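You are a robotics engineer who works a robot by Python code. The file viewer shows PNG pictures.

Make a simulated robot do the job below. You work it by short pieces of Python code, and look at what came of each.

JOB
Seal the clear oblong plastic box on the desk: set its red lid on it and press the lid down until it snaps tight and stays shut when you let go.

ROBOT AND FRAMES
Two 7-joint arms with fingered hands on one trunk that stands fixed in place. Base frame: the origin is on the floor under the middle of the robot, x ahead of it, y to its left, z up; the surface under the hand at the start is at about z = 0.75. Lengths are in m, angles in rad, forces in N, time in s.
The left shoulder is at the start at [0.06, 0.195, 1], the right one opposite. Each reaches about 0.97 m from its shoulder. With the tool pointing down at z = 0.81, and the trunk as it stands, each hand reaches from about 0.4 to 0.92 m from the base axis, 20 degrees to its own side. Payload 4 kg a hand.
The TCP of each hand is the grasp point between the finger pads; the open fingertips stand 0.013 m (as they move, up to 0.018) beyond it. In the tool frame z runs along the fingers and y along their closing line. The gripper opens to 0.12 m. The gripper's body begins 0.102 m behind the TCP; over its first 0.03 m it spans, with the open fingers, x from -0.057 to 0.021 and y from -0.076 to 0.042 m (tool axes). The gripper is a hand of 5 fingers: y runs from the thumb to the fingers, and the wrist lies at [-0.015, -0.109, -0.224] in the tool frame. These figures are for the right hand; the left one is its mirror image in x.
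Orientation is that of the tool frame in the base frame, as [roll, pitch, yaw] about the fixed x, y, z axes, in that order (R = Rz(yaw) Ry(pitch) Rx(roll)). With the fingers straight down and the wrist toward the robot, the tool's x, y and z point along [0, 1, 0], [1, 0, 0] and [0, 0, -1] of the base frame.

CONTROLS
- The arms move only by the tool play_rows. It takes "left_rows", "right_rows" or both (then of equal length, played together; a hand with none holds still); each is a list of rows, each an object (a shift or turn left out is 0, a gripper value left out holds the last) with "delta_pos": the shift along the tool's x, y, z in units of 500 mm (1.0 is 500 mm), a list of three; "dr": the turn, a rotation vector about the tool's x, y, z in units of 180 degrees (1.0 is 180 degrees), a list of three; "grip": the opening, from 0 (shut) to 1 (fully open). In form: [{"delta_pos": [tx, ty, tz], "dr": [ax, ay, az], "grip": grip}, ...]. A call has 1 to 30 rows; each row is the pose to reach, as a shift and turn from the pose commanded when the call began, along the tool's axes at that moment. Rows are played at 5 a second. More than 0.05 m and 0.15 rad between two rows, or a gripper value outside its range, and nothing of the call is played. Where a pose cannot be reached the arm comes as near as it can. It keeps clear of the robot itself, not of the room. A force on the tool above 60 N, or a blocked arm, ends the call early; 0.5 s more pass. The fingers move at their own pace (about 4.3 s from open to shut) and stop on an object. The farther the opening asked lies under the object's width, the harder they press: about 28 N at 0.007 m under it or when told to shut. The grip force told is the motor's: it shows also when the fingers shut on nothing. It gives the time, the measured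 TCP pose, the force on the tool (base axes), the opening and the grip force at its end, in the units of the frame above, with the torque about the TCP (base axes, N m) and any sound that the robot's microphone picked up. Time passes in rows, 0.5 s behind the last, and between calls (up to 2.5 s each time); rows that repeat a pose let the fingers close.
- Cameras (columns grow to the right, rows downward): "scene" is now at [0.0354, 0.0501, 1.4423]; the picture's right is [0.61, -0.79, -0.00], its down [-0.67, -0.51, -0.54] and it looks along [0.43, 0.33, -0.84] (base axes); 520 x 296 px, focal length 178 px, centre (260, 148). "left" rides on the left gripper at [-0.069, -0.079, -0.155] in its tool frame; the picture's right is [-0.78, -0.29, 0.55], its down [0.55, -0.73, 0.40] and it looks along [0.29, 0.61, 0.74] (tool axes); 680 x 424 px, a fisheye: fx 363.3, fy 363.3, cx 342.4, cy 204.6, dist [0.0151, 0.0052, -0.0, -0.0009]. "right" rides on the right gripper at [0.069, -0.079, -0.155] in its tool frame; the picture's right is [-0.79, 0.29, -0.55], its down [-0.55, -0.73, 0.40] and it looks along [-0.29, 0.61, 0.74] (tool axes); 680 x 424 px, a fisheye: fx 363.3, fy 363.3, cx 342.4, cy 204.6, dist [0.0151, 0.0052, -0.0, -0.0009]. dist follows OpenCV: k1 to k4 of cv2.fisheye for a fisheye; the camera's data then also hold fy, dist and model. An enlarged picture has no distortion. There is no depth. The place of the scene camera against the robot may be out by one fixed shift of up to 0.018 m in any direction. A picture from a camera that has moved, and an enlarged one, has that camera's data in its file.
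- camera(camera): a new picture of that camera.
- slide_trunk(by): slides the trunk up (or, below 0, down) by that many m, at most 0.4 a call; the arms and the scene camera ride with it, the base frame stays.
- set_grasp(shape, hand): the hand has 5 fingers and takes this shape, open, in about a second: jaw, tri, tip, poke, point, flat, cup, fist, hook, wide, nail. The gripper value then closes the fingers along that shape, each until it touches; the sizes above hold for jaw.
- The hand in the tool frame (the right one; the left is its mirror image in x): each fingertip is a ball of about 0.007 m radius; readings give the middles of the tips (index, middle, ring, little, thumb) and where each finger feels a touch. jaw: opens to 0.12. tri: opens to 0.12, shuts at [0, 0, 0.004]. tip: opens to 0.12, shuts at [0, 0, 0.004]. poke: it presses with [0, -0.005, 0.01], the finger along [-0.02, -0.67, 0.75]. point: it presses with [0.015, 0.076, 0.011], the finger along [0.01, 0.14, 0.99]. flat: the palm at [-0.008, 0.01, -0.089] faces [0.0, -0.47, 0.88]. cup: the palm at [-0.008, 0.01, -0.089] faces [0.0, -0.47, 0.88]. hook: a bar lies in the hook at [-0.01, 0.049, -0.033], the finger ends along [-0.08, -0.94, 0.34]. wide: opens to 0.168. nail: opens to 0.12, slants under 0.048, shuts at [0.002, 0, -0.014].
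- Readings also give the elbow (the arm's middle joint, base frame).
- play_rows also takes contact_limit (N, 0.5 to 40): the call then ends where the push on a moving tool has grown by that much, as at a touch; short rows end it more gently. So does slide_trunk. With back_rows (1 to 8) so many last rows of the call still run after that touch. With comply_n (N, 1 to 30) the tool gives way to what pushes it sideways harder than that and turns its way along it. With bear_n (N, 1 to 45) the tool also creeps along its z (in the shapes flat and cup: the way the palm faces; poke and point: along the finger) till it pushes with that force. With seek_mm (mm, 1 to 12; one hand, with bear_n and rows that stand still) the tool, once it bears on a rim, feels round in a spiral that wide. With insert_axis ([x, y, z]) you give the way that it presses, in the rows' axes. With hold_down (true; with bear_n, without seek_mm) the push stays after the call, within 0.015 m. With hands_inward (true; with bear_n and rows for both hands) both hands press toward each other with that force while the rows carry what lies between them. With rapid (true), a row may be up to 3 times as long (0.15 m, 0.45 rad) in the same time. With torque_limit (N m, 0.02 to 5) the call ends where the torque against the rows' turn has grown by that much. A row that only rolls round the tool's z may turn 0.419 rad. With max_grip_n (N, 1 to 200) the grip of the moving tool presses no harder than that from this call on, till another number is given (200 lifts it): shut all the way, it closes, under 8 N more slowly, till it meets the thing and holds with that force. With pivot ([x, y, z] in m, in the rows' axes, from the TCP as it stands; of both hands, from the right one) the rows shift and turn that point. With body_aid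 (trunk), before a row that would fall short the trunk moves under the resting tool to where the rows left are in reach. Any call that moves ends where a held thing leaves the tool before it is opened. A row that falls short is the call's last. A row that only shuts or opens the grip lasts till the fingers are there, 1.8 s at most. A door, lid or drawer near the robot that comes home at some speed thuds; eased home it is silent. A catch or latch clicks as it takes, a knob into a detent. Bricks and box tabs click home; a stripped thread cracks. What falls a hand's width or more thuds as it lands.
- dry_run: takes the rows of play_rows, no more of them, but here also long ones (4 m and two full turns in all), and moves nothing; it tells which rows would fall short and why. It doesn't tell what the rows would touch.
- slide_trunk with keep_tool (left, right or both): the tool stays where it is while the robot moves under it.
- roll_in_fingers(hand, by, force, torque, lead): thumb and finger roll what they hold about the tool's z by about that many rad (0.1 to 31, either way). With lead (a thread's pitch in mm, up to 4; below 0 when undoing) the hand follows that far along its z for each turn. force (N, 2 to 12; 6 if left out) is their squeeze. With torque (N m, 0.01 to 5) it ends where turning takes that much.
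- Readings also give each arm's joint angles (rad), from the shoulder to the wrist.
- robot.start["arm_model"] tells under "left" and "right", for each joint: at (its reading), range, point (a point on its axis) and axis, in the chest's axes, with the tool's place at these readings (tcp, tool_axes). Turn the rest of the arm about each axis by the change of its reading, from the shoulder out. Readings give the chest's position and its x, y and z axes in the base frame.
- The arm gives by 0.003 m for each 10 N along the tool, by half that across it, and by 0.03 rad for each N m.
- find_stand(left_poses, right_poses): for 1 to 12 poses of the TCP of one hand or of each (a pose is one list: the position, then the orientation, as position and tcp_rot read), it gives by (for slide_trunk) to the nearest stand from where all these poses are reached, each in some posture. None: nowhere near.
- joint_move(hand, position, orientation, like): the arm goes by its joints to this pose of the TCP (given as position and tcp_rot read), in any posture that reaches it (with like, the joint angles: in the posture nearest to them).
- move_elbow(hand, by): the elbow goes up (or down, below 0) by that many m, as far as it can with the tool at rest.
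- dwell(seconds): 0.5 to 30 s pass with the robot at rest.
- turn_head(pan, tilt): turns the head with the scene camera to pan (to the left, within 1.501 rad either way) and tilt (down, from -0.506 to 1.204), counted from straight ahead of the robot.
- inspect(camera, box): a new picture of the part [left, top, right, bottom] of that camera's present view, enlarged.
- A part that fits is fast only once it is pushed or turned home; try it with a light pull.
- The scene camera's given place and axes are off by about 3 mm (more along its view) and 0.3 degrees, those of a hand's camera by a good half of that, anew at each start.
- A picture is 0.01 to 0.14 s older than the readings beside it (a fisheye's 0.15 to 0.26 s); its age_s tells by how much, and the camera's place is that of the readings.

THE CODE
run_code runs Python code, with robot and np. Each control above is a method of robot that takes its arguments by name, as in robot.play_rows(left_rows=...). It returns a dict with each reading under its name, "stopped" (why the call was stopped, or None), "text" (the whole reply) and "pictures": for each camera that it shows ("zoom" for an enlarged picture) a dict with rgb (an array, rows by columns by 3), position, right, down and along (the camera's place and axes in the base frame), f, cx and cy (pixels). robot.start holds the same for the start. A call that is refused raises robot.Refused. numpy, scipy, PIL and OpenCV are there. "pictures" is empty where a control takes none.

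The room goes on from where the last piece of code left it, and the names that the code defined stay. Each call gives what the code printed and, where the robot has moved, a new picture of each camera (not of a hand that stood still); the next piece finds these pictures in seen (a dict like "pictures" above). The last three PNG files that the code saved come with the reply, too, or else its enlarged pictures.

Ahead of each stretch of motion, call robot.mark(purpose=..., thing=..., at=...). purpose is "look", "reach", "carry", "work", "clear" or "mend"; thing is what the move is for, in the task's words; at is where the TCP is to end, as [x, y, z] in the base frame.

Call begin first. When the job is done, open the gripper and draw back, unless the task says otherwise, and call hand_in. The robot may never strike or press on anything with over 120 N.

Request:
begin()

```text
The code runs in /workdir/runs/start0.
time_s: 0.0
left_position: [0.4832, 0.4788, 1.0471]
left_tcp_rot: [-3.139, 0.002, 1.57]
left_contact_force: [0.4, -0.3, -0.7]
left_moment: [0.01, 0.0, 0.02]
left_finger_gap: 0.1198
left_gripper_force: 0.2
left_shape: jaw
left_fingertips: [[-0.0057, 0.0674, 0.0049], [0.0117, 0.0673, 0.0049], [0.0282, 0.0681, 0.0], [0.0426, 0.0689, -0.0184], [0.0002, -0.0668, 0.0019]]
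left_joint angles: [0.323, -0.101, -0.031, 1.78, -0.073, 0.742, -0.438]
left_elbow: [0.0644, 0.3184, 1.3305]
right_position: [0.6765, 0.0018, 0.9746]
right_tcp_rot: [-3.139, 0.002, 1.57]
right_contact_force: [-0.2, -0.5, -0.5]
right_moment: [-0.02, -0.01, -0.01]
right_finger_gap: 0.1196
right_gripper_force: 0.0
right_shape: jaw
right_fingertips: [[0.0059, 0.0665, 0.0048], [-0.0107, 0.068, 0.0052], [-0.0282, 0.0683, -0.0009], [-0.0427, 0.0692, -0.0183], [0.0005, -0.0675, 0.0022]]
right_joint angles: [-0.354, 0.581, 0.19, 1.676, -1.122, 0.744, 1.185]
right_elbow: [0.2695, -0.2103, 1.2868]
trunk travel left (down, up): [-0.422, 0.168]
chest position: [0.0014, 0.001, 0.9998]
chest axes: [[1.0, -0.0002, -0.0017], [0.0002, 1.0, -0.001], [0.0017, 0.001, 1.0]]
head pan, tilt: [0.658, 0.997]
at 0 s; pictures: scene, right, left
```

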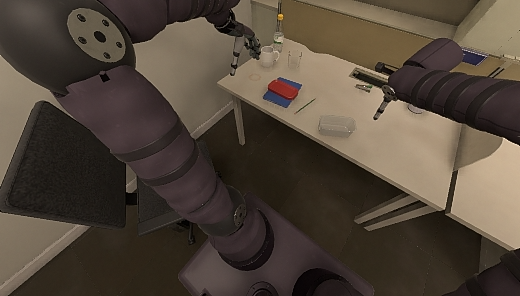

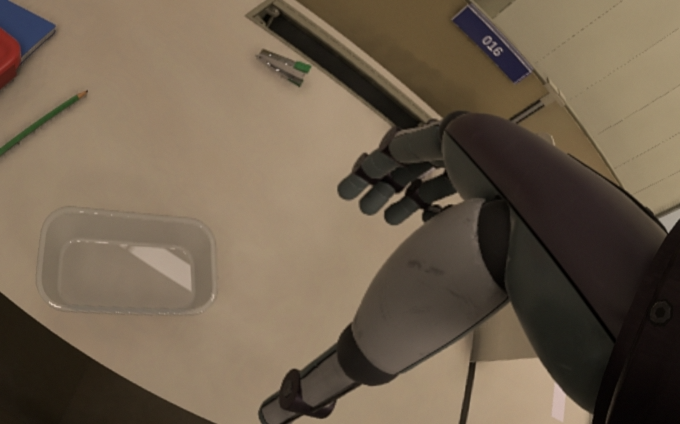

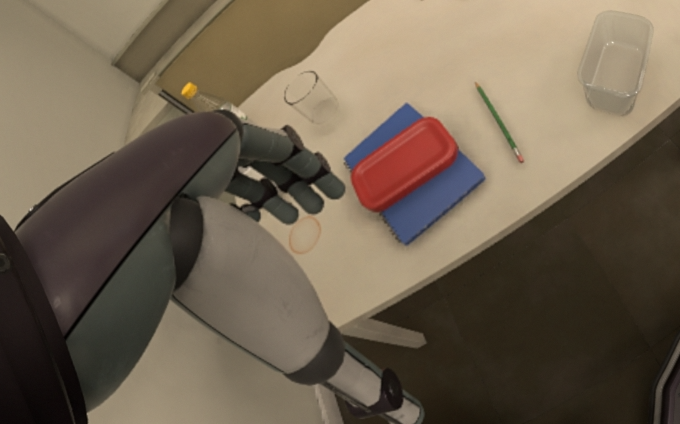

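```python
import json
from PIL import Image
print(robot.start.keys())
for k,v in robot.start['pictures'].items():
    print(k,{a:(b if a!='rgb' else b.shape) for a,b in v.items()})
print(robot.start['arm_model'])
z1=robot.inspect(camera='scene',box=[250,65,320,115])
z2=robot.inspect(camera='scene',box=[305,100,370,150])
z3=robot.inspect(camera='left',box=[330,90,500,250])
for z in (z1,z2,z3):
    print({a:(b if a!='rgb' else b.shape) for a,b in z['pictures']['zoom'].items()})
```

```text
dict_keys(['stopped', 'text', 'time_s', 'left_position', 'left_tcp_rot', 'left_contact_force', 'left_moment', 'left_finger_gap', 'left_gripper_force', 'left_shape', 'left_fingertips', 'left_joint angles', 'left_elbow', 'right_position', 'right_tcp_rot', 'right_contact_force', 'right_moment', 'right_finger_gap', 'right_gripper_force', 'right_shape', 'right_fingertips', 'right_joint angles', 'right_elbow', 'trunk travel left (down, up)', 'chest position', 'chest axes', 'head pan, tilt', 'pictures', 'arm_model'])
scene {'position': array([0.0354, 0.0501, 1.4423]), 'right': array([ 6.111e-01, -7.916e-01, -2.000e-04]), 'down': array([-0.6657, -0.5138, -0.5412]), 'along': array([ 0.4283,  0.3309, -0.8409]), 'f': 177.5, 'cx': 260.0, 'cy': 148.0, 'age_s': 0.094, 'rgb': (296, 520, 3)}
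right {'position': array([0.599 , 0.0721, 1.1289]), 'right': array([ 0.2901, -0.7845,  0.5481]), 'down': array([-0.7359, -0.549 , -0.3964]), 'along': array([ 0.6118, -0.2883, -0.7365]), 'f': 363.3, 'cx': 342.4, 'cy': 204.6, 'fy': 363.3, 'dist': array([ 0.0151,  0.0052, -0.    , -0.0009]), 'model': 'fisheye', 'age_s': 0.175, 'rgb': (424, 680, 3)}
left {'position': array([0.4056, 0.4093, 1.2021]), 'right': array([-0.2923, -0.7855, -0.5454]), 'down': array([-0.7356,  0.5491, -0.3968]), 'along': array([ 0.6113,  0.2851, -0.7383]), 'f': 363.3, 'cx': 342.4, 'cy': 204.6, 'fy': 363.3, 'dist': array([ 0.0151,  0.0052, -0.    , -0.0009]), 'model': 'fisheye', 'age_s': 0.188, 'rgb': (424, 680, 3)}
{'left': {'at': [0.32341, -0.10123, -0.03124, 1.78111, -0.07383, 0.74142, -0.43843], 'range': [[-2.25147, 2.25147], [-1.46608, 2.05949], [-2.56563, 2.56563], [0.03491, 2.56563], [-2.86234, 2.86234], [-2.00713, 2.00713], [-3.00197, 3.00197]], 'point': [[0.0586, 0.1368, -0.1556], [0.0583, 0.1936, 0.0006], [0.0481, 0.2264, 0.1005], [0.0592, 0.3164, 0.3329], [0.1685, 0.3631, 0.3429], [0.3709, 0.4909, 0.2737], [0.4132, 0.4909, 0.2179]], 'axis': [[-0.0016, 0.342, 0.9397], [-0.3173, 0.891, -0.3248], [0.0974, -0.3101, -0.9457], [-0.3466, 0.8802, -0.3243], [-0.9327, -0.2867, 0.2187], [-0.3383, 0.9057, -0.2555], [-0.6036, -0.0005, 0.7973]], 'slides': [False, False, False, False, False, False, False], 'tcp': [0.48, 0.476, 0.0502], 'tool_axes': [[0.0002, 1.0, 0.0008], [1.0, -0.0002, 0.0022], [0.0022, 0.0008, -1.0]]}, 'right': {'at': [-0.35378, 0.58085, 0.19111, 1.67482, -1.12155, 0.74368, 1.18473], 'range': [[-2.25147, 2.25147], [-1.46608, 2.05949], [-2.56563, 2.56563], [0.03491, 2.56563], [-2.86234, 2.86234], [-2.00713, 2.00713], [-3.00197, 3.00197]], 'point': [[0.0586, -0.1385, -0.1559], [0.0583, -0.1956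, 0.0002], [0.1126, -0.2071, 0.0902], [0.2657, -0.2107, 0.2871], [0.361, -0.1413, 0.2687], [0.5647, -0.0148, 0.201], [0.607, -0.0148, 0.1452]], 'axis': [[0.0016, 0.3438, -0.939], [-0.347, 0.8809, 0.322], [0.5133, -0.109, 0.8513], [-0.4897, 0.7774, 0.3948], [0.6476, 0.6275, -0.4322], [-0.7385, 0.3773, -0.5588], [0.6036, 0.0007, -0.7973]], 'slides': [False, False, False, False, False, False, False], 'tcp': [0.6738, 0.0004, -0.0224], 'tool_axes': [[0.0002, 1.0, 0.0011], [1.0, -0.0002, 0.0023], [0.0023, 0.0011, -1.0]]}}
{'position': array([0.0354, 0.0501, 1.4423]), 'right': array([ 6.111e-01, -7.916e-01, -2.000e-04]), 'down': array([-0.6657, -0.5138, -0.5412]), 'along': array([ 0.4283,  0.3309, -0.8409]), 'f': 1051.0, 'cx': 112.0, 'cy': 491.4, 'age_s': 0.094, 'rgb': (296, 520, 3)}
{'position': array([0.0354, 0.0501, 1.4423]), 'right': array([ 6.111e-01, -7.916e-01, -2.000e-04]), 'down': array([-0.6657, -0.5138, -0.5412]), 'along': array([ 0.4283,  0.3309, -0.8409]), 'f': 1051.0, 'cx': -198.8, 'cy': 284.2, 'age_s': 0.094, 'rgb': (296, 520, 3)}
{'position': array([0.4056, 0.4093, 1.2021]), 'right': array([-0.2923, -0.7855, -0.5454]), 'down': array([-0.7356,  0.5491, -0.3968]), 'along': array([ 0.6113,  0.2851, -0.7383]), 'f': 1324.7, 'cx': 46.6, 'cy': 481.6, 'age_s': 0.188, 'rgb': (680, 680, 3)}
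at 0 s; pictures: 002_zoom.png, 003_zoom.png, 004_zoom.png
```

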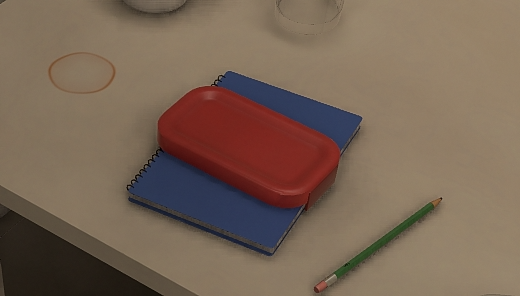

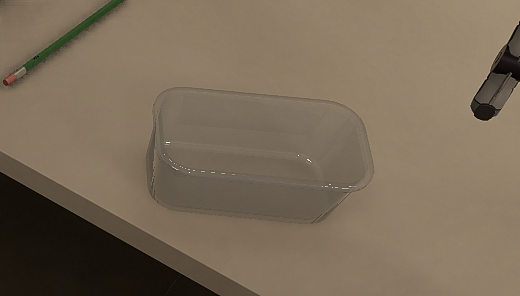

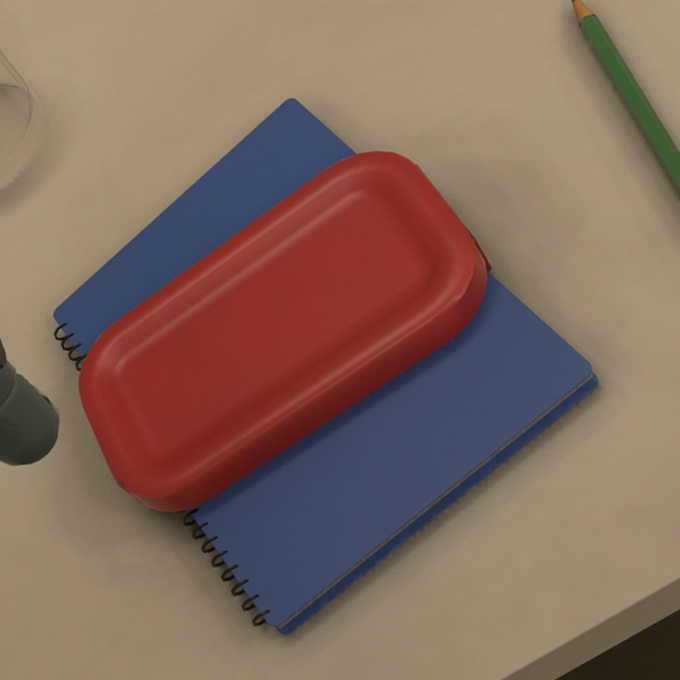

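```python
import cv2
P={}
P['s_lid']=z1['pictures']['zoom'];P['s_box']=z2['pictures']['zoom'];P['l_lid']=z3['pictures']['zoom']
P['r_box']=robot.inspect(camera='right',box=[20,160,230,370])['pictures']['zoom']
P['l_box']=robot.inspect(camera='left',box=[555,0,680,125])['pictures']['zoom']
P['s_lid2']=robot.inspect(camera='scene',box=[258,74,306,110])['pictures']['zoom']
for k in P: print(k,{a:(b if a!='rgb' else b.shape) for a,b in P[k].items()})
```

```text
s_lid {'position': array([0.0354, 0.0501, 1.4423]), 'right': array([ 6.111e-01, -7.916e-01, -2.000e-04]), 'down': array([-0.6657, -0.5138, -0.5412]), 'along': array([ 0.4283,  0.3309, -0.8409]), 'f': 1051.0, 'cx': 112.0, 'cy': 491.4, 'age_s': 0.094, 'rgb': (296, 520, 3)}
s_box {'position': array([0.0354, 0.0501, 1.4423]), 'right': array([ 6.111e-01, -7.916e-01, -2.000e-04]), 'down': array([-0.6657, -0.5138, -0.5412]), 'along': array([ 0.4283,  0.3309, -0.8409]), 'f': 1051.0, 'cx': -198.8, 'cy': 284.2, 'age_s': 0.094, 'rgb': (296, 520, 3)}
l_lid {'position': array([0.4056, 0.4093, 1.2021]), 'right': array([-0.2923, -0.7855, -0.5454]), 'down': array([-0.7356,  0.5491, -0.3968]), 'along': array([ 0.6113,  0.2851, -0.7383]), 'f': 1324.7, 'cx': 46.6, 'cy': 481.6, 'age_s': 0.188, 'rgb': (680, 680, 3)}
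r_box {'position': array([0.599 , 0.0721, 1.1289]), 'right': array([ 0.2901, -0.7845,  0.5481]), 'down': array([-0.7359, -0.549 , -0.3964]), 'along': array([ 0.6118, -0.2883, -0.7365]), 'f': 677.7, 'cx': 897.2, 'cy': 166.1, 'age_s': 0.175, 'rgb': (680, 680, 3)}
l_box {'position': array([0.4056, 0.4093, 1.2021]), 'right': array([-0.2923, -0.7855, -0.5454]), 'down': array([-0.7356,  0.5491, -0.3968]), 'along': array([ 0.6113,  0.2851, -0.7383]), 'f': 784.5, 'cx': -525.6, 'cy': 803.4, 'age_s': 0.188, 'rgb': (680, 680, 3)}
s_lid2 {'position': array([0.0354, 0.0501, 1.4423]), 'right': array([ 6.111e-01, -7.916e-01, -2.000e-04]), 'down': array([-0.6657, -0.5138, -0.5412]), 'along': array([ 0.4283,  0.3309, -0.8409]), 'f': 1459.7, 'cx': 79.1, 'cy': 608.4, 'age_s': 0.094, 'rgb': (296, 520, 3)}
at 0 s; pictures: 005_zoom.png, 006_zoom.png, 007_zoom.png
```

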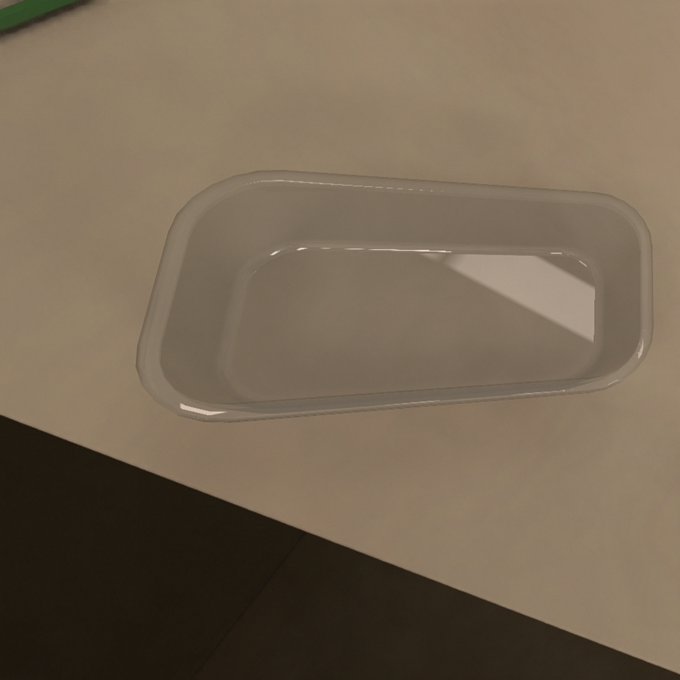

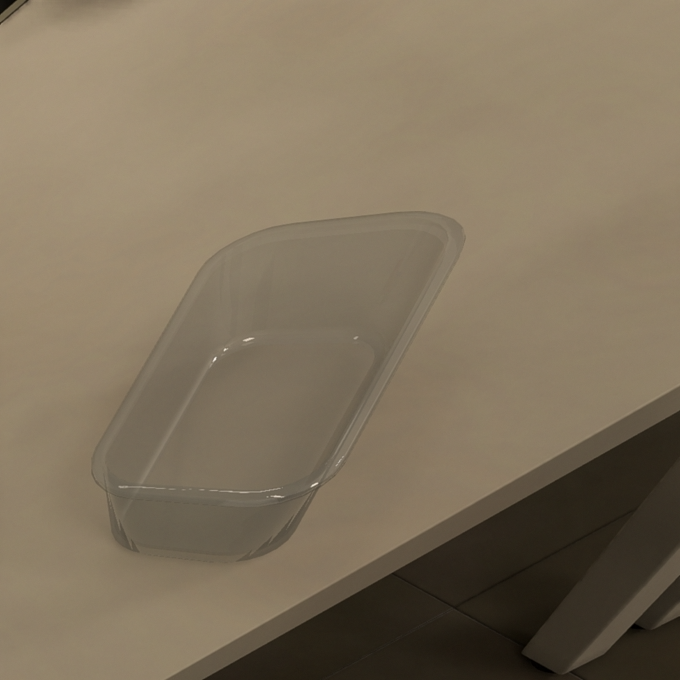

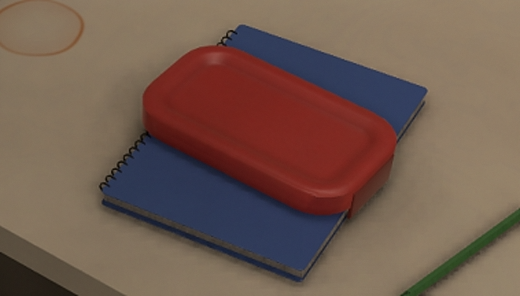

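```python
def ray(p,u,v):
    if p.get('model')=='fisheye':
        K=np.array([[p['f'],0,p['cx']],[0,p['fy'],p['cy']],[0,0,1]])
        x,y=cv2.fisheye.undistortPoints(np.array([[[u,v]]],float),K,np.array(p['dist']))[0,0]
    else:
        x=(u-p['cx'])/p['f'];y=(v-p['cy'])/p['f']
    d=np.array(p['along'])+x*np.array(p['right'])+y*np.array(p['down'])
    return np.array(p['position']),d/np.linalg.norm(d)
def proj(p,X):
    X=np.atleast_2d(X)-np.array(p['position'])
    c=np.stack([X@p['right'],X@p['down'],X@p['along']],1)
    if p.get('model')=='fisheye':
        r=np.hypot(c[:,0],c[:,1]);th=np.arctan2(r,c[:,2]);k=p['dist']
        td=th*(1+k[0]*th**2+k[1]*th**4+k[2]*th**6+k[3]*th**8)
        return np.stack([p['cx']+p['f']*td*c[:,0]/r,p['cy']+p['f']*td*c[:,1]/r],1)
    return np.stack([p['cx']+p['f']*c[:,0]/c[:,2],p['cy']+p['f']*c[:,1]/c[:,2]],1)
def onz(p,u,v,z):
    o,d=ray(p,u,v);return o+d*(z-o[2])/d[2]
def tri(*obs):
    A=np.zeros((3,3));b=np.zeros(3);R=[]
    for p,u,v in obs:
        o,d=ray(p,u,v);M=np.eye(3)-np.outer(d,d);A+=M;b+=M@o;R.append((M,o))
    X=np.linalg.solve(A,b)
    return X,[float(np.linalg.norm(M@(X-o))) for M,o in R]
np.set_printoptions(precision=4,suppress=True)
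print(tri((P['s_lid'],362,117),(P['l_lid'],292,97)))
print(tri((P['s_lid'],228,70),(P['l_lid'],53,316)))
print(tri((P['s_lid'],273,249),(P['l_lid'],593,372)))
print(tri((P['s_lid'],127,193),(P['l_lid'],280,628)))
P['l_pen']=robot.inspect(camera='left',box=[450,70,550,170])['pictures']['zoom']
P['r_pen']=robot.inspect(camera='right',box=[0,0,160,160])['pictures']['zoom']
P['l_tab']=robot.inspect(camera='left',box=[410,110,480,180])['pictures']['zoom']
```

```text
(array([0.8903, 0.3958, 0.753 ]), [0.004735227570803005, 0.004735227570803098])
(array([0.8699, 0.5466, 0.7525]), [0.005948930776596454, 0.005948930776596747])
(array([0.6758, 0.3659, 0.7561]), [0.005692532465973571, 0.00569253246597374])
(array([0.6468, 0.5098, 0.7665]), [0.0043347430995503465, 0.004334743099550162])
at 0 s; pictures: 008_zoom.png, 009_zoom.png, 010_zoom.png
```

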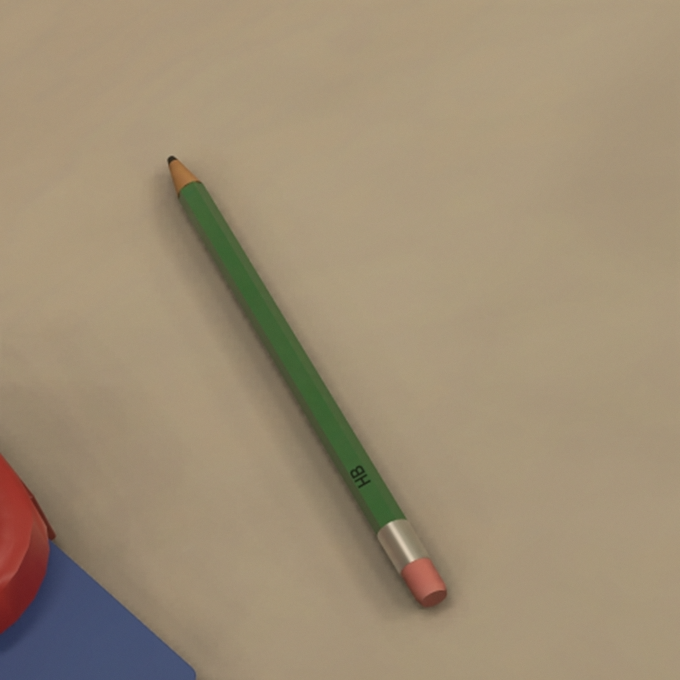

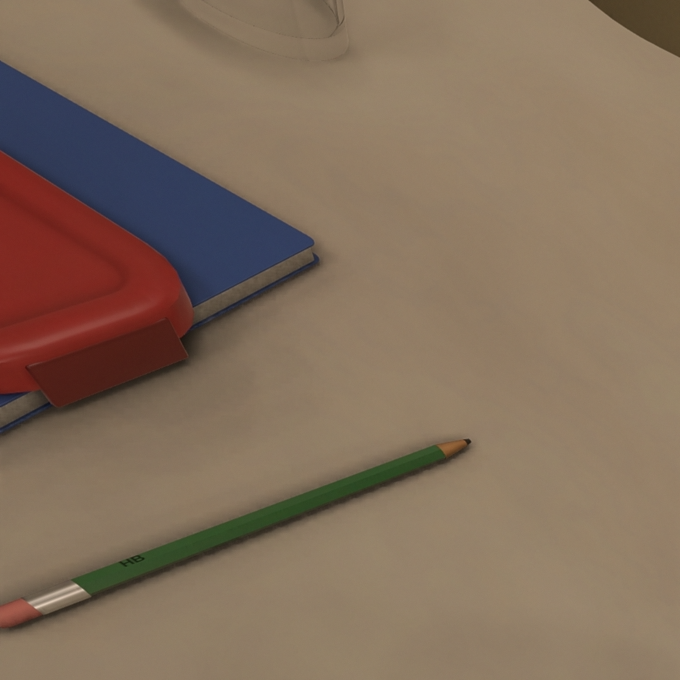

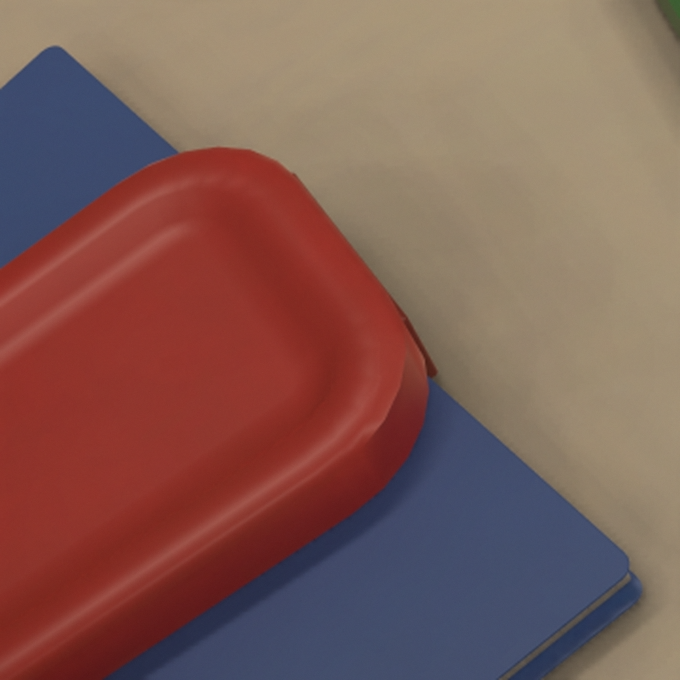

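```python
print(tri((P['l_pen'],171,158),(P['r_pen'],469,441)))
print(tri((P['l_lid'],292,97),(P['r_pen'],316,243)))
print(tri((P['l_tab'],436,376),(P['r_pen'],56,408)))
print(tri((P['l_tab'],297,174),(P['r_pen'],168,319)))
from scipy.optimize import least_squares
# scene-camera offset
pairs=[((P['s_lid'],362,117),[(P['l_lid'],292,97),(P['r_pen'],316,243)]),
((P['s_lid'],228,70),[(P['l_lid'],53,316)]),
((P['s_lid'],273,249),[(P['l_lid'],593,372)]),
((P['s_lid'],127,193),[(P['l_lid'],280,628)]),
((P['s_lid'],441,198),[(P['l_pen'],171,158),(P['r_pen'],469,441)]),
((P['s_lid'],317,289),[(P['l_pen'],433,597)])]
def res(s):
    r=[]
    for a,b in pairs:
        p=dict(a[0]);p['position']=p['position']+s
        obs=[(p,a[1],a[2])]+b
        X,_=tri(*obs)
        for q,u,v in obs:
            o,d=ray(q,u,v);r+=list(np.cross(X-o,d))
    return np.r_[r,s*0.02]
so=least_squares(res,np.zeros(3));print(so.x,np.abs(so.fun).max())
for a,b in pairs:
    p=dict(a[0]);p['position']=p['position']+so.x
    print(tri((p,a[1],a[2]),*b))
def sd_rr(xy,c,yaw,a,b,r):
    d=xy-c;u=d@np.array([np.cos(yaw),np.sin(yaw)]);v=d@np.array([-np.sin(yaw),np.cos(yaw)])
    q=np.stack([np.abs(u)-a+r,np.abs(v)-b+r],1)
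    return np.linalg.norm(np.maximum(q,0),axis=1)+np.minimum(q.max(1),0)-r
def rr(c,yaw,a,b,r,z,n=10):
    pts=[]
    for i,(sx,sy) in enumerate([(1,1),(-1,1),(-1,-1),(1,-1)]):
        for t in np.linspace(0,np.pi/2,n)+i*np.pi/2:
            pts.append([sx*(a-r)+r*np.cos(t),sy*(b-r)+r*np.sin(t)])
    pts=np.array(pts);R=np.array([[np.cos(yaw),-np.sin(yaw)],[np.sin(yaw),np.cos(yaw)]])
    return np.c_[pts@R.T+c,np.full(len(pts),z)]
rim={'r_box':[(270,170),(350,175),(450,182),(590,191),(630,204),(650,235),(653,280),(652,340),(635,370),(600,390),(500,399),(400,408),(300,417),(220,422),(180,416),(148,394),(136,362),(148,305),(163,250),(176,213),(215,183)],
'l_box':[(410,211),(350,217),(290,224),(240,238),(207,262),(170,322),(130,390),(97,450),(92,472),(110,493),(170,501),(250,505),(300,497),(335,472),(370,412),(410,341),(450,272),(465,238),(450,217)],
's_box':[(180,87),(250,93),(320,100),(350,109),(364,126),(369,150),(374,173),(363,188),(335,193),(250,182),(190,174),(163,163),(154,140),(153,108),(162,93)]}
def shifted(k):
    p=dict(P[k])
    if k.startswith('s_'): p['position']=p['position']+so.x
    return p
def resb(x,keys):
    r=[]
    for k in keys:
        xy=np.array([onz(shifted(k),u,v,x[6])[:2] for u,v in rim[k]])
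        r+=list(sd_rr(xy,x[:2],x[2],x[3],x[4],x[5]))
    return np.array(r)
for keys in (['r_box','l_box'],list(rim)):
    fb=least_squares(resb,[0.68,0.12,-0.8,0.08,0.045,0.02,0.8],args=(keys,));print(fb.x,fb.fun.std(),fb.fun*1000)
```

```text
(array([0.8245, 0.2842, 0.7576]), [2.9946372526565894e-05, 2.9946372526510976e-05])
(array([0.8712, 0.3973, 0.7645]), [8.348536500047538e-05, 8.348536500032791e-05])
(array([0.7333, 0.3751, 0.7563]), [2.575217413266233e-05, 2.5752174132739908e-05])
(array([0.7821, 0.374 , 0.7779]), [0.00062847898829557, 0.0006284789882956948])
[ 0.0016  0.0128 -0.0115] 0.0006612407403072673
(array([0.8712, 0.3975, 0.7643]), [0.00042827166116896163, 0.0003273075003732247, 0.00012226585405355315])
(array([0.8531, 0.5445, 0.7622]), [0.0007261705032814103, 0.0007261705032817974])
(array([0.6667, 0.3692, 0.7625]), [0.0004932292929691342, 0.0004932292929693062])
(array([0.6423, 0.5124, 0.7668]), [0.0005109163711819935, 0.0005109163711821983])
(array([0.8246, 0.2843, 0.757 ]), [0.0006208156812226233, 0.00037490275154722315, 0.00034579337127938045])
(array([0.654 , 0.3145, 0.7578]), [0.0002166774114970462, 0.00021667741149710795])
[ 0.6761  0.109  -1.0346  0.0815  0.0449  0.0259  0.8119] 0.0007413109305874051 [ 0.8409  0.8874  0.8673  1.2369  0.7864 -0.5894 -0.3936 -0.6792 -1.0381
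 -0.5903 -0.5193 -0.3038 -0.1155 -0.5967 -0.6867 -0.8743 -0.7766 -0.4597
 -0.498   0.0612  0.3221  0.5871  0.6295  0.2493 -0.0212 -1.1085 -0.9605
 -0.6842 -1.3921 -0.7638  0.5316  0.8203  0.2579  1.647   0.3174  0.1245
  0.3676  0.9487  0.7872  0.7809]
[ 0.6762  0.1087 -1.0412  0.0816  0.0452  0.0265  0.811 ] 0.0009632307279452818 [ 0.7314  0.7743  0.9716  1.703   1.1999 -0.6258 -0.5899 -0.8176 -1.5081
 -1.4156 -1.1833 -0.7588 -0.3878 -0.69   -0.5311 -0.5575 -0.4515 -0.0899
 -0.0047  0.6096  0.6746  1.3771  1.3618  0.8459  0.8822 -0.4616 -0.7713
 -0.7736 -1.7247 -1.1012  0.1368  0.279  -0.3614  1.2681  0.1368 -0.1637
 -0.1666  0.1733  0.3483  1.0871 -0.1069  0.1894 -0.3813 -0.5485 -1.0029
 -1.2166 -0.2263  0.5353  3.556   1.0058 -0.9813  0.9545  0.4426 -0.4965
 -1.1489]
at 0 s; pictures: none, as the robot has not moved
```

```python
def redmask(rgb):
    a=rgb.astype(float);m=((a[...,0]>1.9*a[...,1])&(a[...,0]>1.6*a[...,2])&(a[...,0]>35)).astype(np.uint8)
    m=cv2.morphologyEx(m,cv2.MORPH_CLOSE,np.ones((5,5),np.uint8))
    return m
def contour(rgb):
    cs,_=cv2.findContours(redmask(rgb),cv2.RETR_EXTERNAL,cv2.CHAIN_APPROX_NONE)
    return max(cs,key=cv2.contourArea)[:,0,:].astype(float)
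C={k:contour(P[k]['rgb']) for k in ['l_lid','s_lid2','r_pen']}
C['r_pen']=C['r_pen'][C['r_pen'][:,0]>3]
from scipy.spatial import ConvexHull
def hull_sd(p,X,pts):
    h=ConvexHull(proj(p,X));return (pts@h.equations[:,:2].T+h.equations[:,2]).max(1)
def lidpts(x):
    return np.r_[rr(x[:2],x[2],x[3],x[4],x[5],x[6]),rr(x[:2],x[2],x[3],x[4],x[5],x[7]-0.002),rr(x[:2],x[2],x[3]-0.003,x[4]-0.003,x[5]-0.003,x[7])]
def resl(x):
    r=[]
    for k in C:
        p=shifted(k);d=(np.r_[x[:2],0.77]-p['position'])@p['along']
        r+=list(hull_sd(p,lidpts(x),C[k][::4])*d/p['f']*1000)
    return np.array(r)
fl=least_squares(resl,[0.755,0.455,1.57,0.085,0.047,0.025,0.764,0.78],loss='soft_l1',f_scale=0.3,x_scale=0.01,diff_step=1e-4);print(fl.x,np.median(np.abs(fl.fun)))
ims=[]
for k in C:
    im=P[k]['rgb'].copy()
    X=lidpts(fl.x)
    for j in range(3):
        cv2.polylines(im,[np.round(proj(shifted(k),X[j*40:(j+1)*40])*16).astype(np.int32)],True,(0,255,0),1,cv2.LINE_AA,4)
    Image.fromarray(im).save(f'fit_{k}.png')
for u,v in [(26,365),(168,319),(188,358),(56,408)]:
    o,d=ray(P['r_pen'],u,v);print([o+d*(y-o[1])/d[1] for y in (0.374,0.377)])
```

```text
[0.7597 0.459  1.5685 0.0847 0.0472 0.0306 0.7626 0.7823] 0.29801434291922435
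[array([0.7336, 0.374 , 0.78  ]), array([0.7349, 0.377 , 0.7766])]
[array([0.7824, 0.374 , 0.7785]), array([0.7842, 0.377 , 0.7751])]
[array([0.7822, 0.374 , 0.7569]), array([0.7841, 0.377 , 0.7532])]
[array([0.7328, 0.374 , 0.7576]), array([0.7342, 0.377 , 0.7539])]
at 0 s; pictures: fit_l_lid.png, fit_s_lid2.png, fit_r_pen.png
```

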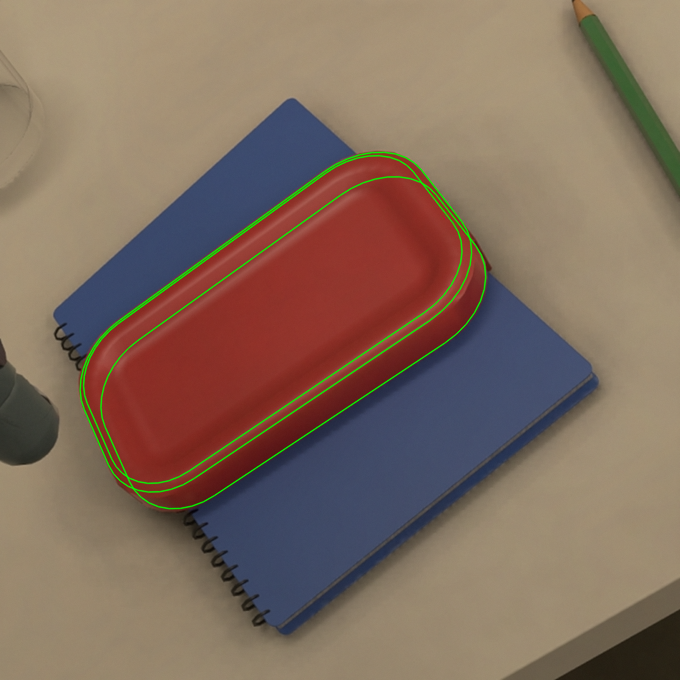

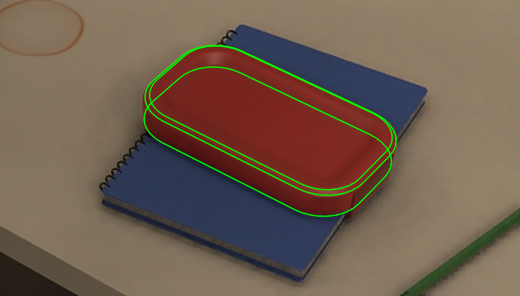

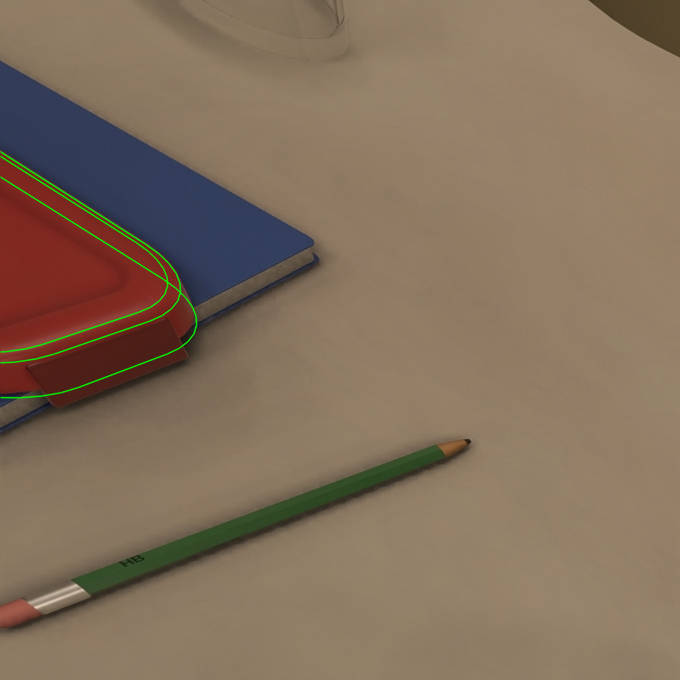

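```python
from scipy.spatial.transform import Rotation as Rot, Slerp
S=dict(robot.start)
def pose(h): return np.array(S[h+'_position']),Rot.from_euler('xyz',S[h+'_tcp_rot'])
def down(yaw): return Rot.from_euler('xyz',[np.pi,0,np.pi/2+yaw])
def torows(h,poses,grips=None,base=None):
    p0,R0=base or pose(h);rows=[]
    for i,(p,R) in enumerate(poses):
        r={'delta_pos':[float(a) for a in R0.inv().apply(np.array(p)-p0)/0.5],'dr':[float(a) for a in (R0.inv()*R).as_rotvec()/np.pi]}
        if grips is not None: r['grip']=float(grips[i] if hasattr(grips,'__len__') else grips)
        rows.append(r)
    return rows
def bez(ctrl,t):
    c=[np.array(a,float) for a in ctrl]
    while len(c)>1: c=[(1-t)*a+t*b for a,b in zip(c[:-1],c[1:])]
    return c[0]
def path(h,ctrl,R1,n,base=None):
    p0,R0=base or pose(h);sl=Slerp([0,1],Rot.concatenate([R0,R1]))
    ts=np.arange(1,n+1)/n;ts=ts*ts*(3-2*ts)
    return [(bez([p0]+list(ctrl),t),sl(t)) for t in ts]
def upd(r,show=True):
    S.update({k:v for k,v in r.items() if k not in('pictures',)})
    if show: print(r['text'])
    return r
print('glass',onz(shifted('s_lid'),308,18,0.753),'mug',onz(shifted('s_lid'),155,-5,0.753))
def camat(h,p,R):
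    c=robot.start['pictures'][h];p0=np.array(robot.start[h+'_position']);R0=Rot.from_euler('xyz',robot.start[h+'_tcp_rot'])
    D=R*R0.inv();q=dict(c);q['position']=np.array(p)+D.apply(c['position']-p0)
    for k in('right','down','along'): q[k]=D.apply(c[k])
    return q
B=np.array([0.6761,0.109]);Byaw=-1.037
for p,y in [((0.66,-0.2,0.93),0.8),((0.68,-0.18,0.90),1.0),((0.66,-0.18,0.92),0.6)]:
    uv=proj(camat('right',p,down(y)),rr(B,Byaw,0.0815,0.045,0.026,0.812));print(uv.min(0),uv.max(0))
    print(robot.dry_run(right_rows=torows('right',path('right',[p],down(y),12)))['text'])
ps=[((0.759,0.459,0.86),down(0)),((0.759,0.459,0.781),down(0)),((0.759,0.459,0.87),down(0)),((0.72,0.3,0.88),down(0.3))]
print(robot.dry_run(left_rows=torows('left',ps))['text'])
ps+=[((0.676,0.109,0.87),down(0.536)),((0.676,0.109,0.815),down(0.536))]
print(robot.dry_run(left_rows=torows('left',ps),right_rows=torows('right',[((0.66,-0.2,0.93),down(0.8))]*6))['text'])
```

```text
glass [0.9928 0.5336 0.753 ] mug [0.926  0.6896 0.753 ]
[132.5363 -12.9931] [258.265   87.1349]
every row is in reach
right fingertips at the last pose, as now bent (base frame): [[0.702, -0.148, 0.925], [0.714, -0.16, 0.925], [0.727, -0.171, 0.93], [0.739, -0.181, 0.948], [0.613, -0.248, 0.928]]
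[179.1221 -16.0005] [300.2095  89.1943]
every row is in reach
right fingertips at the last pose, as now bent (base frame): [[0.711, -0.121, 0.895], [0.725, -0.13, 0.895], [0.74, -0.138, 0.9], [0.753, -0.145, 0.918], [0.644, -0.237, 0.898]]
[ 74.0606 -12.0969] [221.5771  94.9886]
every row is in reach
right fingertips at the last pose, as now bent (base frame): [[0.712, -0.138, 0.915], [0.721, -0.152, 0.915], [0.732, -0.165, 0.92], [0.741, -0.177, 0.938], [0.605, -0.218, 0.918]]
every row is in reach
left fingertips at the last pose, as now bent (base frame): [[0.786, 0.313, 0.876], [0.781, 0.329, 0.876], [0.776, 0.346, 0.881], [0.773, 0.36, 0.899], [0.656, 0.279, 0.879]]
every row is in reach
left fingertips at the last pose, as now bent (base frame): [[0.737, 0.137, 0.811], [0.728, 0.151, 0.811], [0.72, 0.167, 0.816], [0.713, 0.18, 0.834], [0.618, 0.074, 0.813]]
right fingertips at the last pose, as now bent (base frame): [[0.702, -0.148, 0.925], [0.714, -0.16, 0.925], [0.727, -0.171, 0.93], [0.739, -0.181, 0.948], [0.613, -0.248, 0.928]]
at 0 s; pictures: scene
```

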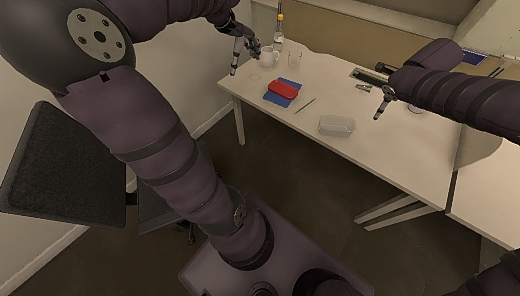

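```python
P['s_r']=robot.inspect(camera='scene',box=[340,55,520,200])['pictures']['zoom']
sc=dict(robot.start['pictures']['scene']);sc['position']=sc['position']+so.x
print(onz(sc,416,110,0.753))
for p,y in [((0.72,-0.13,0.975),0.4),((0.72,-0.14,0.975),0.6),((0.74,-0.14,0.97),0.7),((0.76,-0.14,0.97),0.4),((0.72,-0.16,1.0),0.5),((0.76,-0.16,0.975),0.6)]:
    X=np.r_[rr(B,Byaw,0.0815,0.045,0.026,0.812),rr(B,Byaw,0.085,0.047,0.026,0.85)]
    c=camat('right',p,down(y));uv=proj(c,X);print(p,y,c['position'],uv.min(0),uv.max(0))
    print(robot.dry_run(left_rows=torows('left',ps),right_rows=torows('right',[(p,down(y))]*6))['text'].split('\n')[0])
```

```text
[ 1.0724 -0.1753  0.753 ]
(0.72, -0.13, 0.975) 0.4 [ 0.621  -0.0959  1.1292] [-36.01   52.338] [146.2269 207.8017]
every row is in reach
(0.72, -0.14, 0.975) 0.6 [ 0.6162 -0.1263  1.1292] [16.077  25.0983] [180.9334 177.3333]
every row is in reach
(0.74, -0.14, 0.97) 0.7 [ 0.6353 -0.1367  1.1242] [24.1972 16.5847] [182.6788 171.0475]
every row is in reach
(0.76, -0.14, 0.97) 0.4 [ 0.661  -0.1059  1.1242] [-78.4538  56.2691] [102.2    218.3279]
every row is in reach
(0.72, -0.16, 1.0) 0.5 [ 0.6181 -0.136   1.1542] [-9.8221 39.4644] [149.0479 181.3219]
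every row is in reach
(0.76, -0.16, 0.975) 0.6 [ 0.6562 -0.1463  1.1292] [-23.4315  18.7152] [135.7325 170.6675]
every row is in reach
at 0 s; pictures: scene, 017_zoom.png
```

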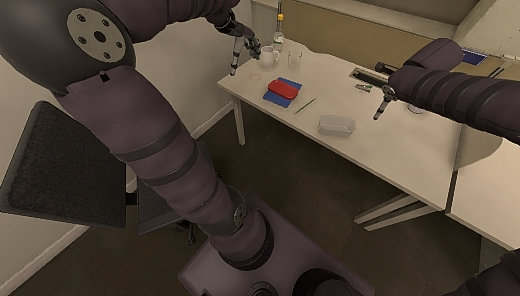

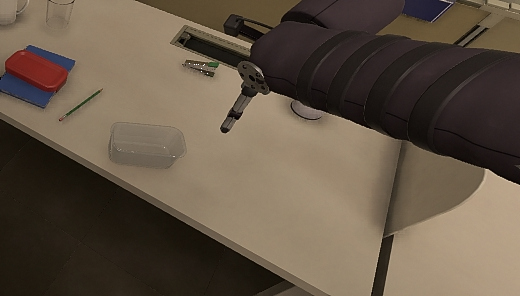

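```python
robot.mark(purpose='clear',thing='clear oblong plastic box (make room above it)',at=[0.72,-0.19,0.975])
upd(robot.play_rows(right_rows=torows('right',path('right',[(0.72,-0.19,0.975)],down(0.7),9))),False)
robot.mark(purpose='reach',thing='red lid',at=[0.759,0.459,0.781])
r=upd(robot.play_rows(left_rows=torows('left',path('left',[(0.70,0.462,1.0),(0.759,0.459,0.92),(0.759,0.459,0.835)],down(0),16))))
```

```text
time_s: 7.6
left_position: [0.7582, 0.4596, 0.8373]
left_tcp_rot: [-3.141, -0.001, 1.568]
left_contact_force: [0.2, 0.0, -0.1]
left_moment: [-0.01, -0.01, -0.03]
left_finger_gap: 0.1198
left_gripper_force: 0.1
left_shape: jaw
left_fingertips: [[-0.0057, 0.0674, 0.0049], [0.0117, 0.0673, 0.0049], [0.0282, 0.0681, 0.0], [0.0426, 0.0689, -0.0184], [0.0002, -0.0668, 0.0019]]
left_joint angles: [0.3, 0.799, 0.023, 1.093, -0.209, 0.538, -0.271]
left_elbow: [0.3246, 0.3467, 1.1765]
right_position: [0.7199, -0.1908, 0.9753]
right_tcp_rot: [3.14, 0.0, 2.269]
right_contact_force: [-0.2, -0.3, 0.0]
right_moment: [-0.01, -0.02, 0.02]
right_finger_gap: 0.1197
right_gripper_force: 0.1
right_shape: jaw
right_fingertips: [[0.0059, 0.0665, 0.0048], [-0.0107, 0.068, 0.0052], [-0.0282, 0.0683, -0.0009], [-0.0427, 0.0692, -0.0183], [0.0005, -0.0675, 0.0022]]
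right_joint angles: [0.367, 0.637, 0.731, 1.353, -0.539, 0.827, -0.354]
right_elbow: [0.2839, -0.3437, 1.2301]
left joints allow a turn about the tool's z of: [0.698, -1.571]
trunk travel left (down, up): [-0.422, 0.168]
chest position: [0.0032, -0.0004, 0.9994]
chest axes: [[1.0, 0.0, -0.0028], [0.0, 1.0, -0.0004], [0.0028, 0.0004, 1.0]]
head pan, tilt: [0.658, 0.997]
at 8 s; pictures: scene, right, left
```

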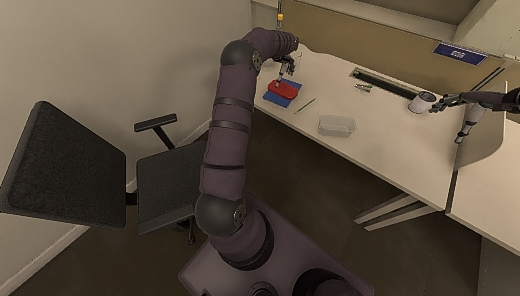

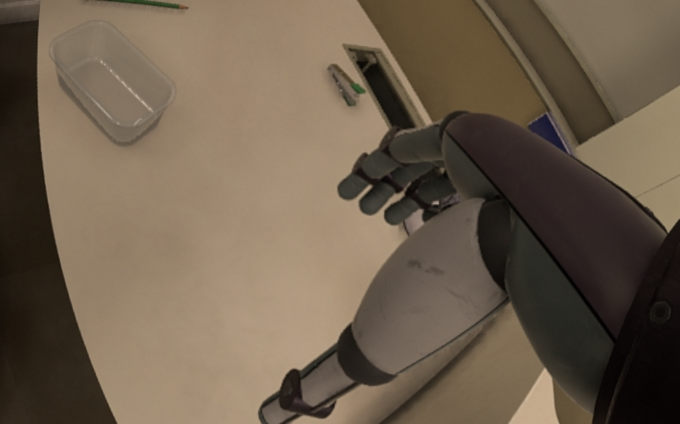

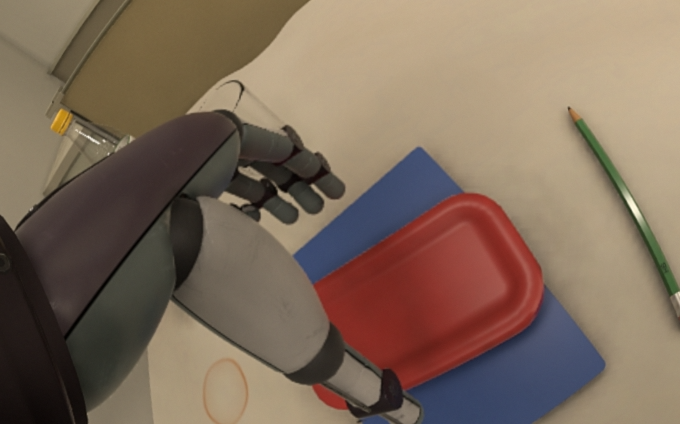

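```python
P['l_lid2']=robot.inspect(camera='left',box=[300,160,560,420])['pictures']['zoom']
P['r_box2']=robot.inspect(camera='right',box=[38,5,188,155])['pictures']['zoom']
P['l_full2']=robot.camera(camera='left')['pictures']['left']
def overlay(p,loops,name,cols=None):
    im=p['rgb'].copy()
    for i,X in enumerate(loops):
        cv2.polylines(im,[np.round(proj(p,X)*16).astype(np.int32)],True,(cols[i] if cols else (0,255,0)),1,cv2.LINE_AA,4)
    Image.fromarray(im).save(name)
X=lidpts(fl.x)
overlay(P['l_lid2'],[X[:40],X[40:80]],'a.png')
overlay(P['r_box2'],[rr(B,Byaw,0.0815,0.045,0.026,0.812)],'b.png')
Image.fromarray(P['r_box2']['rgb']).save('c.png')
print(proj(P['l_full2'],[[0.8245,0.2842,0.7576],[0.8712,0.3973,0.7645],[0.6667,0.3692,0.7625]]))
print(tri((P['l_pen'],171,158),(P['r_pen'],469,441),(P['l_full2'],569,107)))
```

```text
[[569.8655 108.2911]
 [420.5307 147.3004]
 [605.9961 366.2073]]
(array([0.8249, 0.2842, 0.7577]), [0.0003960242396266315, 0.00038915078893634984, 0.0007676749613234479])
at 8 s; pictures: a.png, b.png, c.png
```

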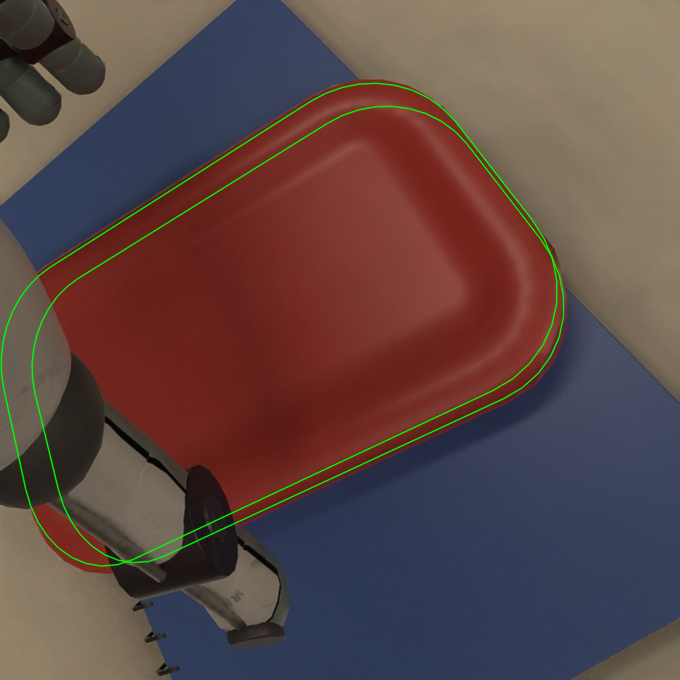

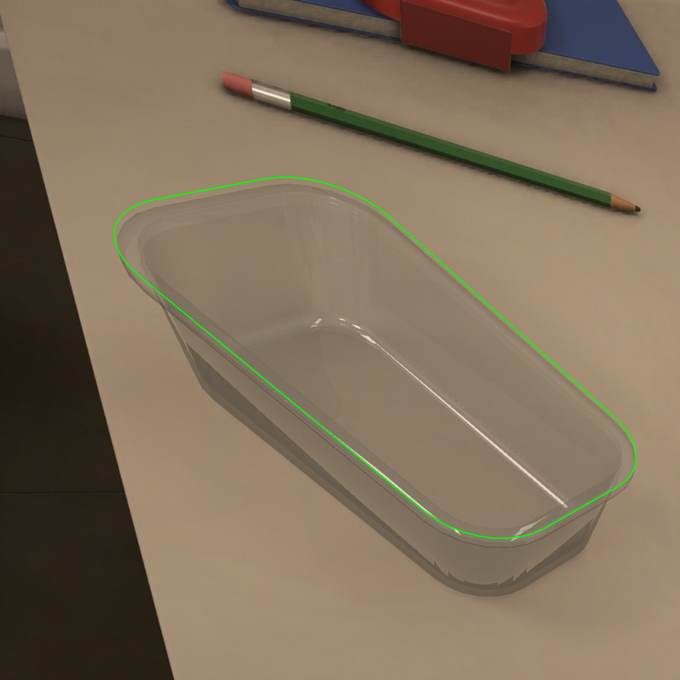

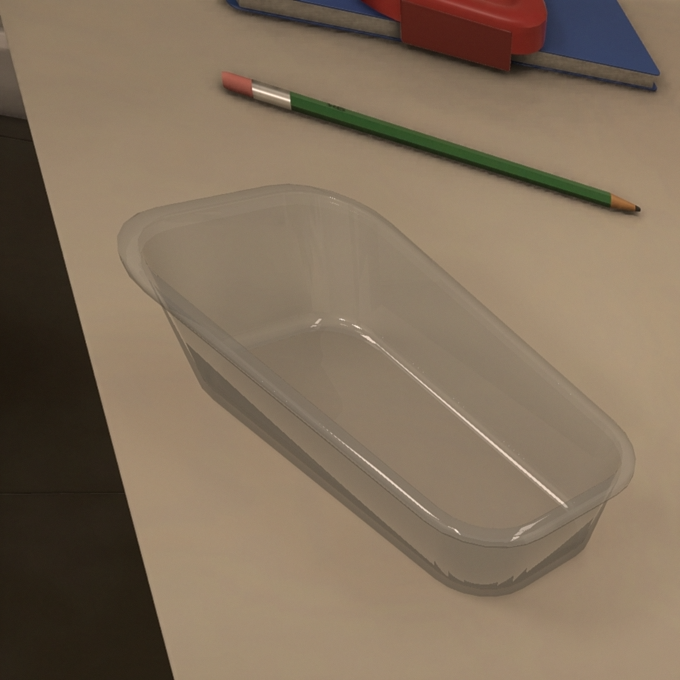

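```python
robot.mark(purpose='reach',thing='red lid',at=[0.759,0.459,0.782])
ps=path('left',[(0.7588,0.459,0.81),(0.7588,0.459,0.782)],down(-0.002),8)
r=upd(robot.play_rows(left_rows=torows('left',ps,np.linspace(1,0.92,8)),contact_limit=4))
```

```text
time_s: 10.5
left_position: [0.7593, 0.4579, 0.7826]
left_tcp_rot: [-3.141, -0.001, 1.568]
left_contact_force: [0.3, 0.7, -0.5]
left_moment: [-0.01, -0.02, 0.03]
left_finger_gap: 0.1082
left_gripper_force: 0.0
left_shape: jaw
left_fingertips: [[-0.0057, 0.0614, 0.0048], [0.0109, 0.0624, 0.0054], [0.027, 0.0636, -0.0003], [0.0429, 0.0661, -0.0157], [0.0005, -0.0633, 0.0025]]
left_joint angles: [0.325, 0.869, 0.019, 1.112, -0.204, 0.445, -0.286]
left_elbow: [0.3385, 0.3493, 1.1568]
right_position: [0.7199, -0.1908, 0.9753]
right_tcp_rot: [3.14, 0.0, 2.269]
right_contact_force: [0.4, -0.7, 0.3]
right_moment: [-0.01, 0.01, -0.01]
right_finger_gap: 0.1197
right_gripper_force: 0.1
right_shape: jaw
right_fingertips: [[0.0059, 0.0665, 0.0048], [-0.0107, 0.068, 0.0052], [-0.0282, 0.0683, -0.0009], [-0.0427, 0.0692, -0.0183], [0.0005, -0.0675, 0.0022]]
right_joint angles: [0.367, 0.637, 0.731, 1.353, -0.539, 0.827, -0.354]
right_elbow: [0.2839, -0.3437, 1.2301]
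left joints allow a turn about the tool's z of: [0.698, -1.571]
trunk travel left (down, up): [-0.422, 0.168]
chest position: [0.0032, -0.0004, 0.9994]
chest axes: [[1.0, 0.0, -0.0028], [0.0, 1.0, -0.0004], [0.0028, 0.0004, 1.0]]
head pan, tilt: [0.658, 0.997]
at 10 s; pictures: scene, left
```

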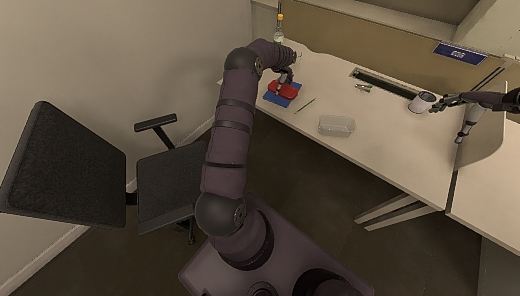

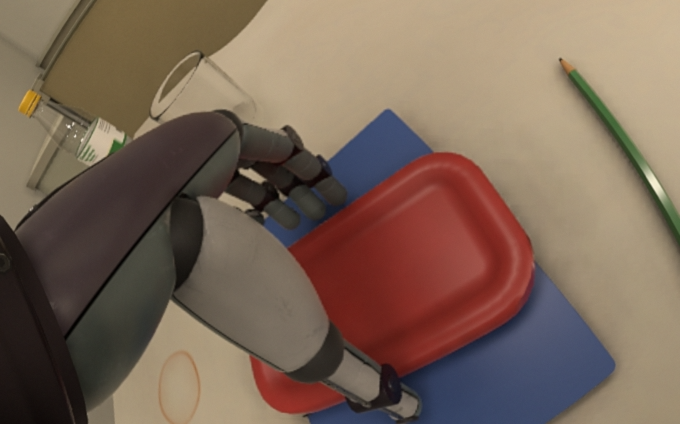

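```python
R=pose('left')[1]
ps=[((0.759,0.4585,z),R) for z in (0.780,0.778,0.778)]
r=upd(robot.play_rows(left_rows=torows('left',ps,[0.9,0.88,0.7]),max_grip_n=12))
```

```text
time_s: 12.1
left_position: [0.7583, 0.4595, 0.7777]
left_tcp_rot: [-3.141, -0.001, 1.568]
left_contact_force: [0.3, 0.9, -0.2]
left_moment: [0.0, -0.02, 0.01]
left_finger_gap: 0.0942
left_gripper_force: 12.0
left_shape: jaw
left_fingertips: [[-0.0054, 0.0537, 0.0055], [0.011, 0.054, 0.0052], [0.0268, 0.0536, 0.0002], [0.0422, 0.0524, -0.0144], [-0.0014, -0.0541, 0.0039]]
left_touch: [[-0.0059, 0.0491, 0.0054], [0.0108, 0.0492, 0.005], [0.0275, 0.0487, -0.0002], -, [-0.0004, -0.0476, 0.0024]]
left_joint angles: [0.33, 0.876, 0.023, 1.11, -0.204, 0.44, -0.29]
left_elbow: [0.3396, 0.3505, 1.1515]
right_position: [0.7199, -0.1908, 0.9753]
right_tcp_rot: [3.14, 0.0, 2.269]
right_contact_force: [-0.3, 0.4, -0.9]
right_moment: [0.01, 0.03, 0.01]
right_finger_gap: 0.1197
right_gripper_force: 0.0
right_shape: jaw
right_fingertips: [[0.0059, 0.0665, 0.0048], [-0.0107, 0.068, 0.0052], [-0.0282, 0.0683, -0.0009], [-0.0427, 0.0692, -0.0183], [0.0005, -0.0675, 0.0022]]
right_joint angles: [0.367, 0.637, 0.731, 1.353, -0.539, 0.827, -0.354]
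right_elbow: [0.2839, -0.3437, 1.2301]
left joints allow a turn about the tool's z of: [0.698, -1.571]
trunk travel left (down, up): [-0.422, 0.168]
chest position: [0.0032, -0.0004, 0.9993]
chest axes: [[1.0, 0.0, -0.0028], [0.0, 1.0, -0.0004], [0.0028, 0.0004, 1.0]]
head pan, tilt: [0.658, 0.997]
at 12 s; pictures: scene, left
```

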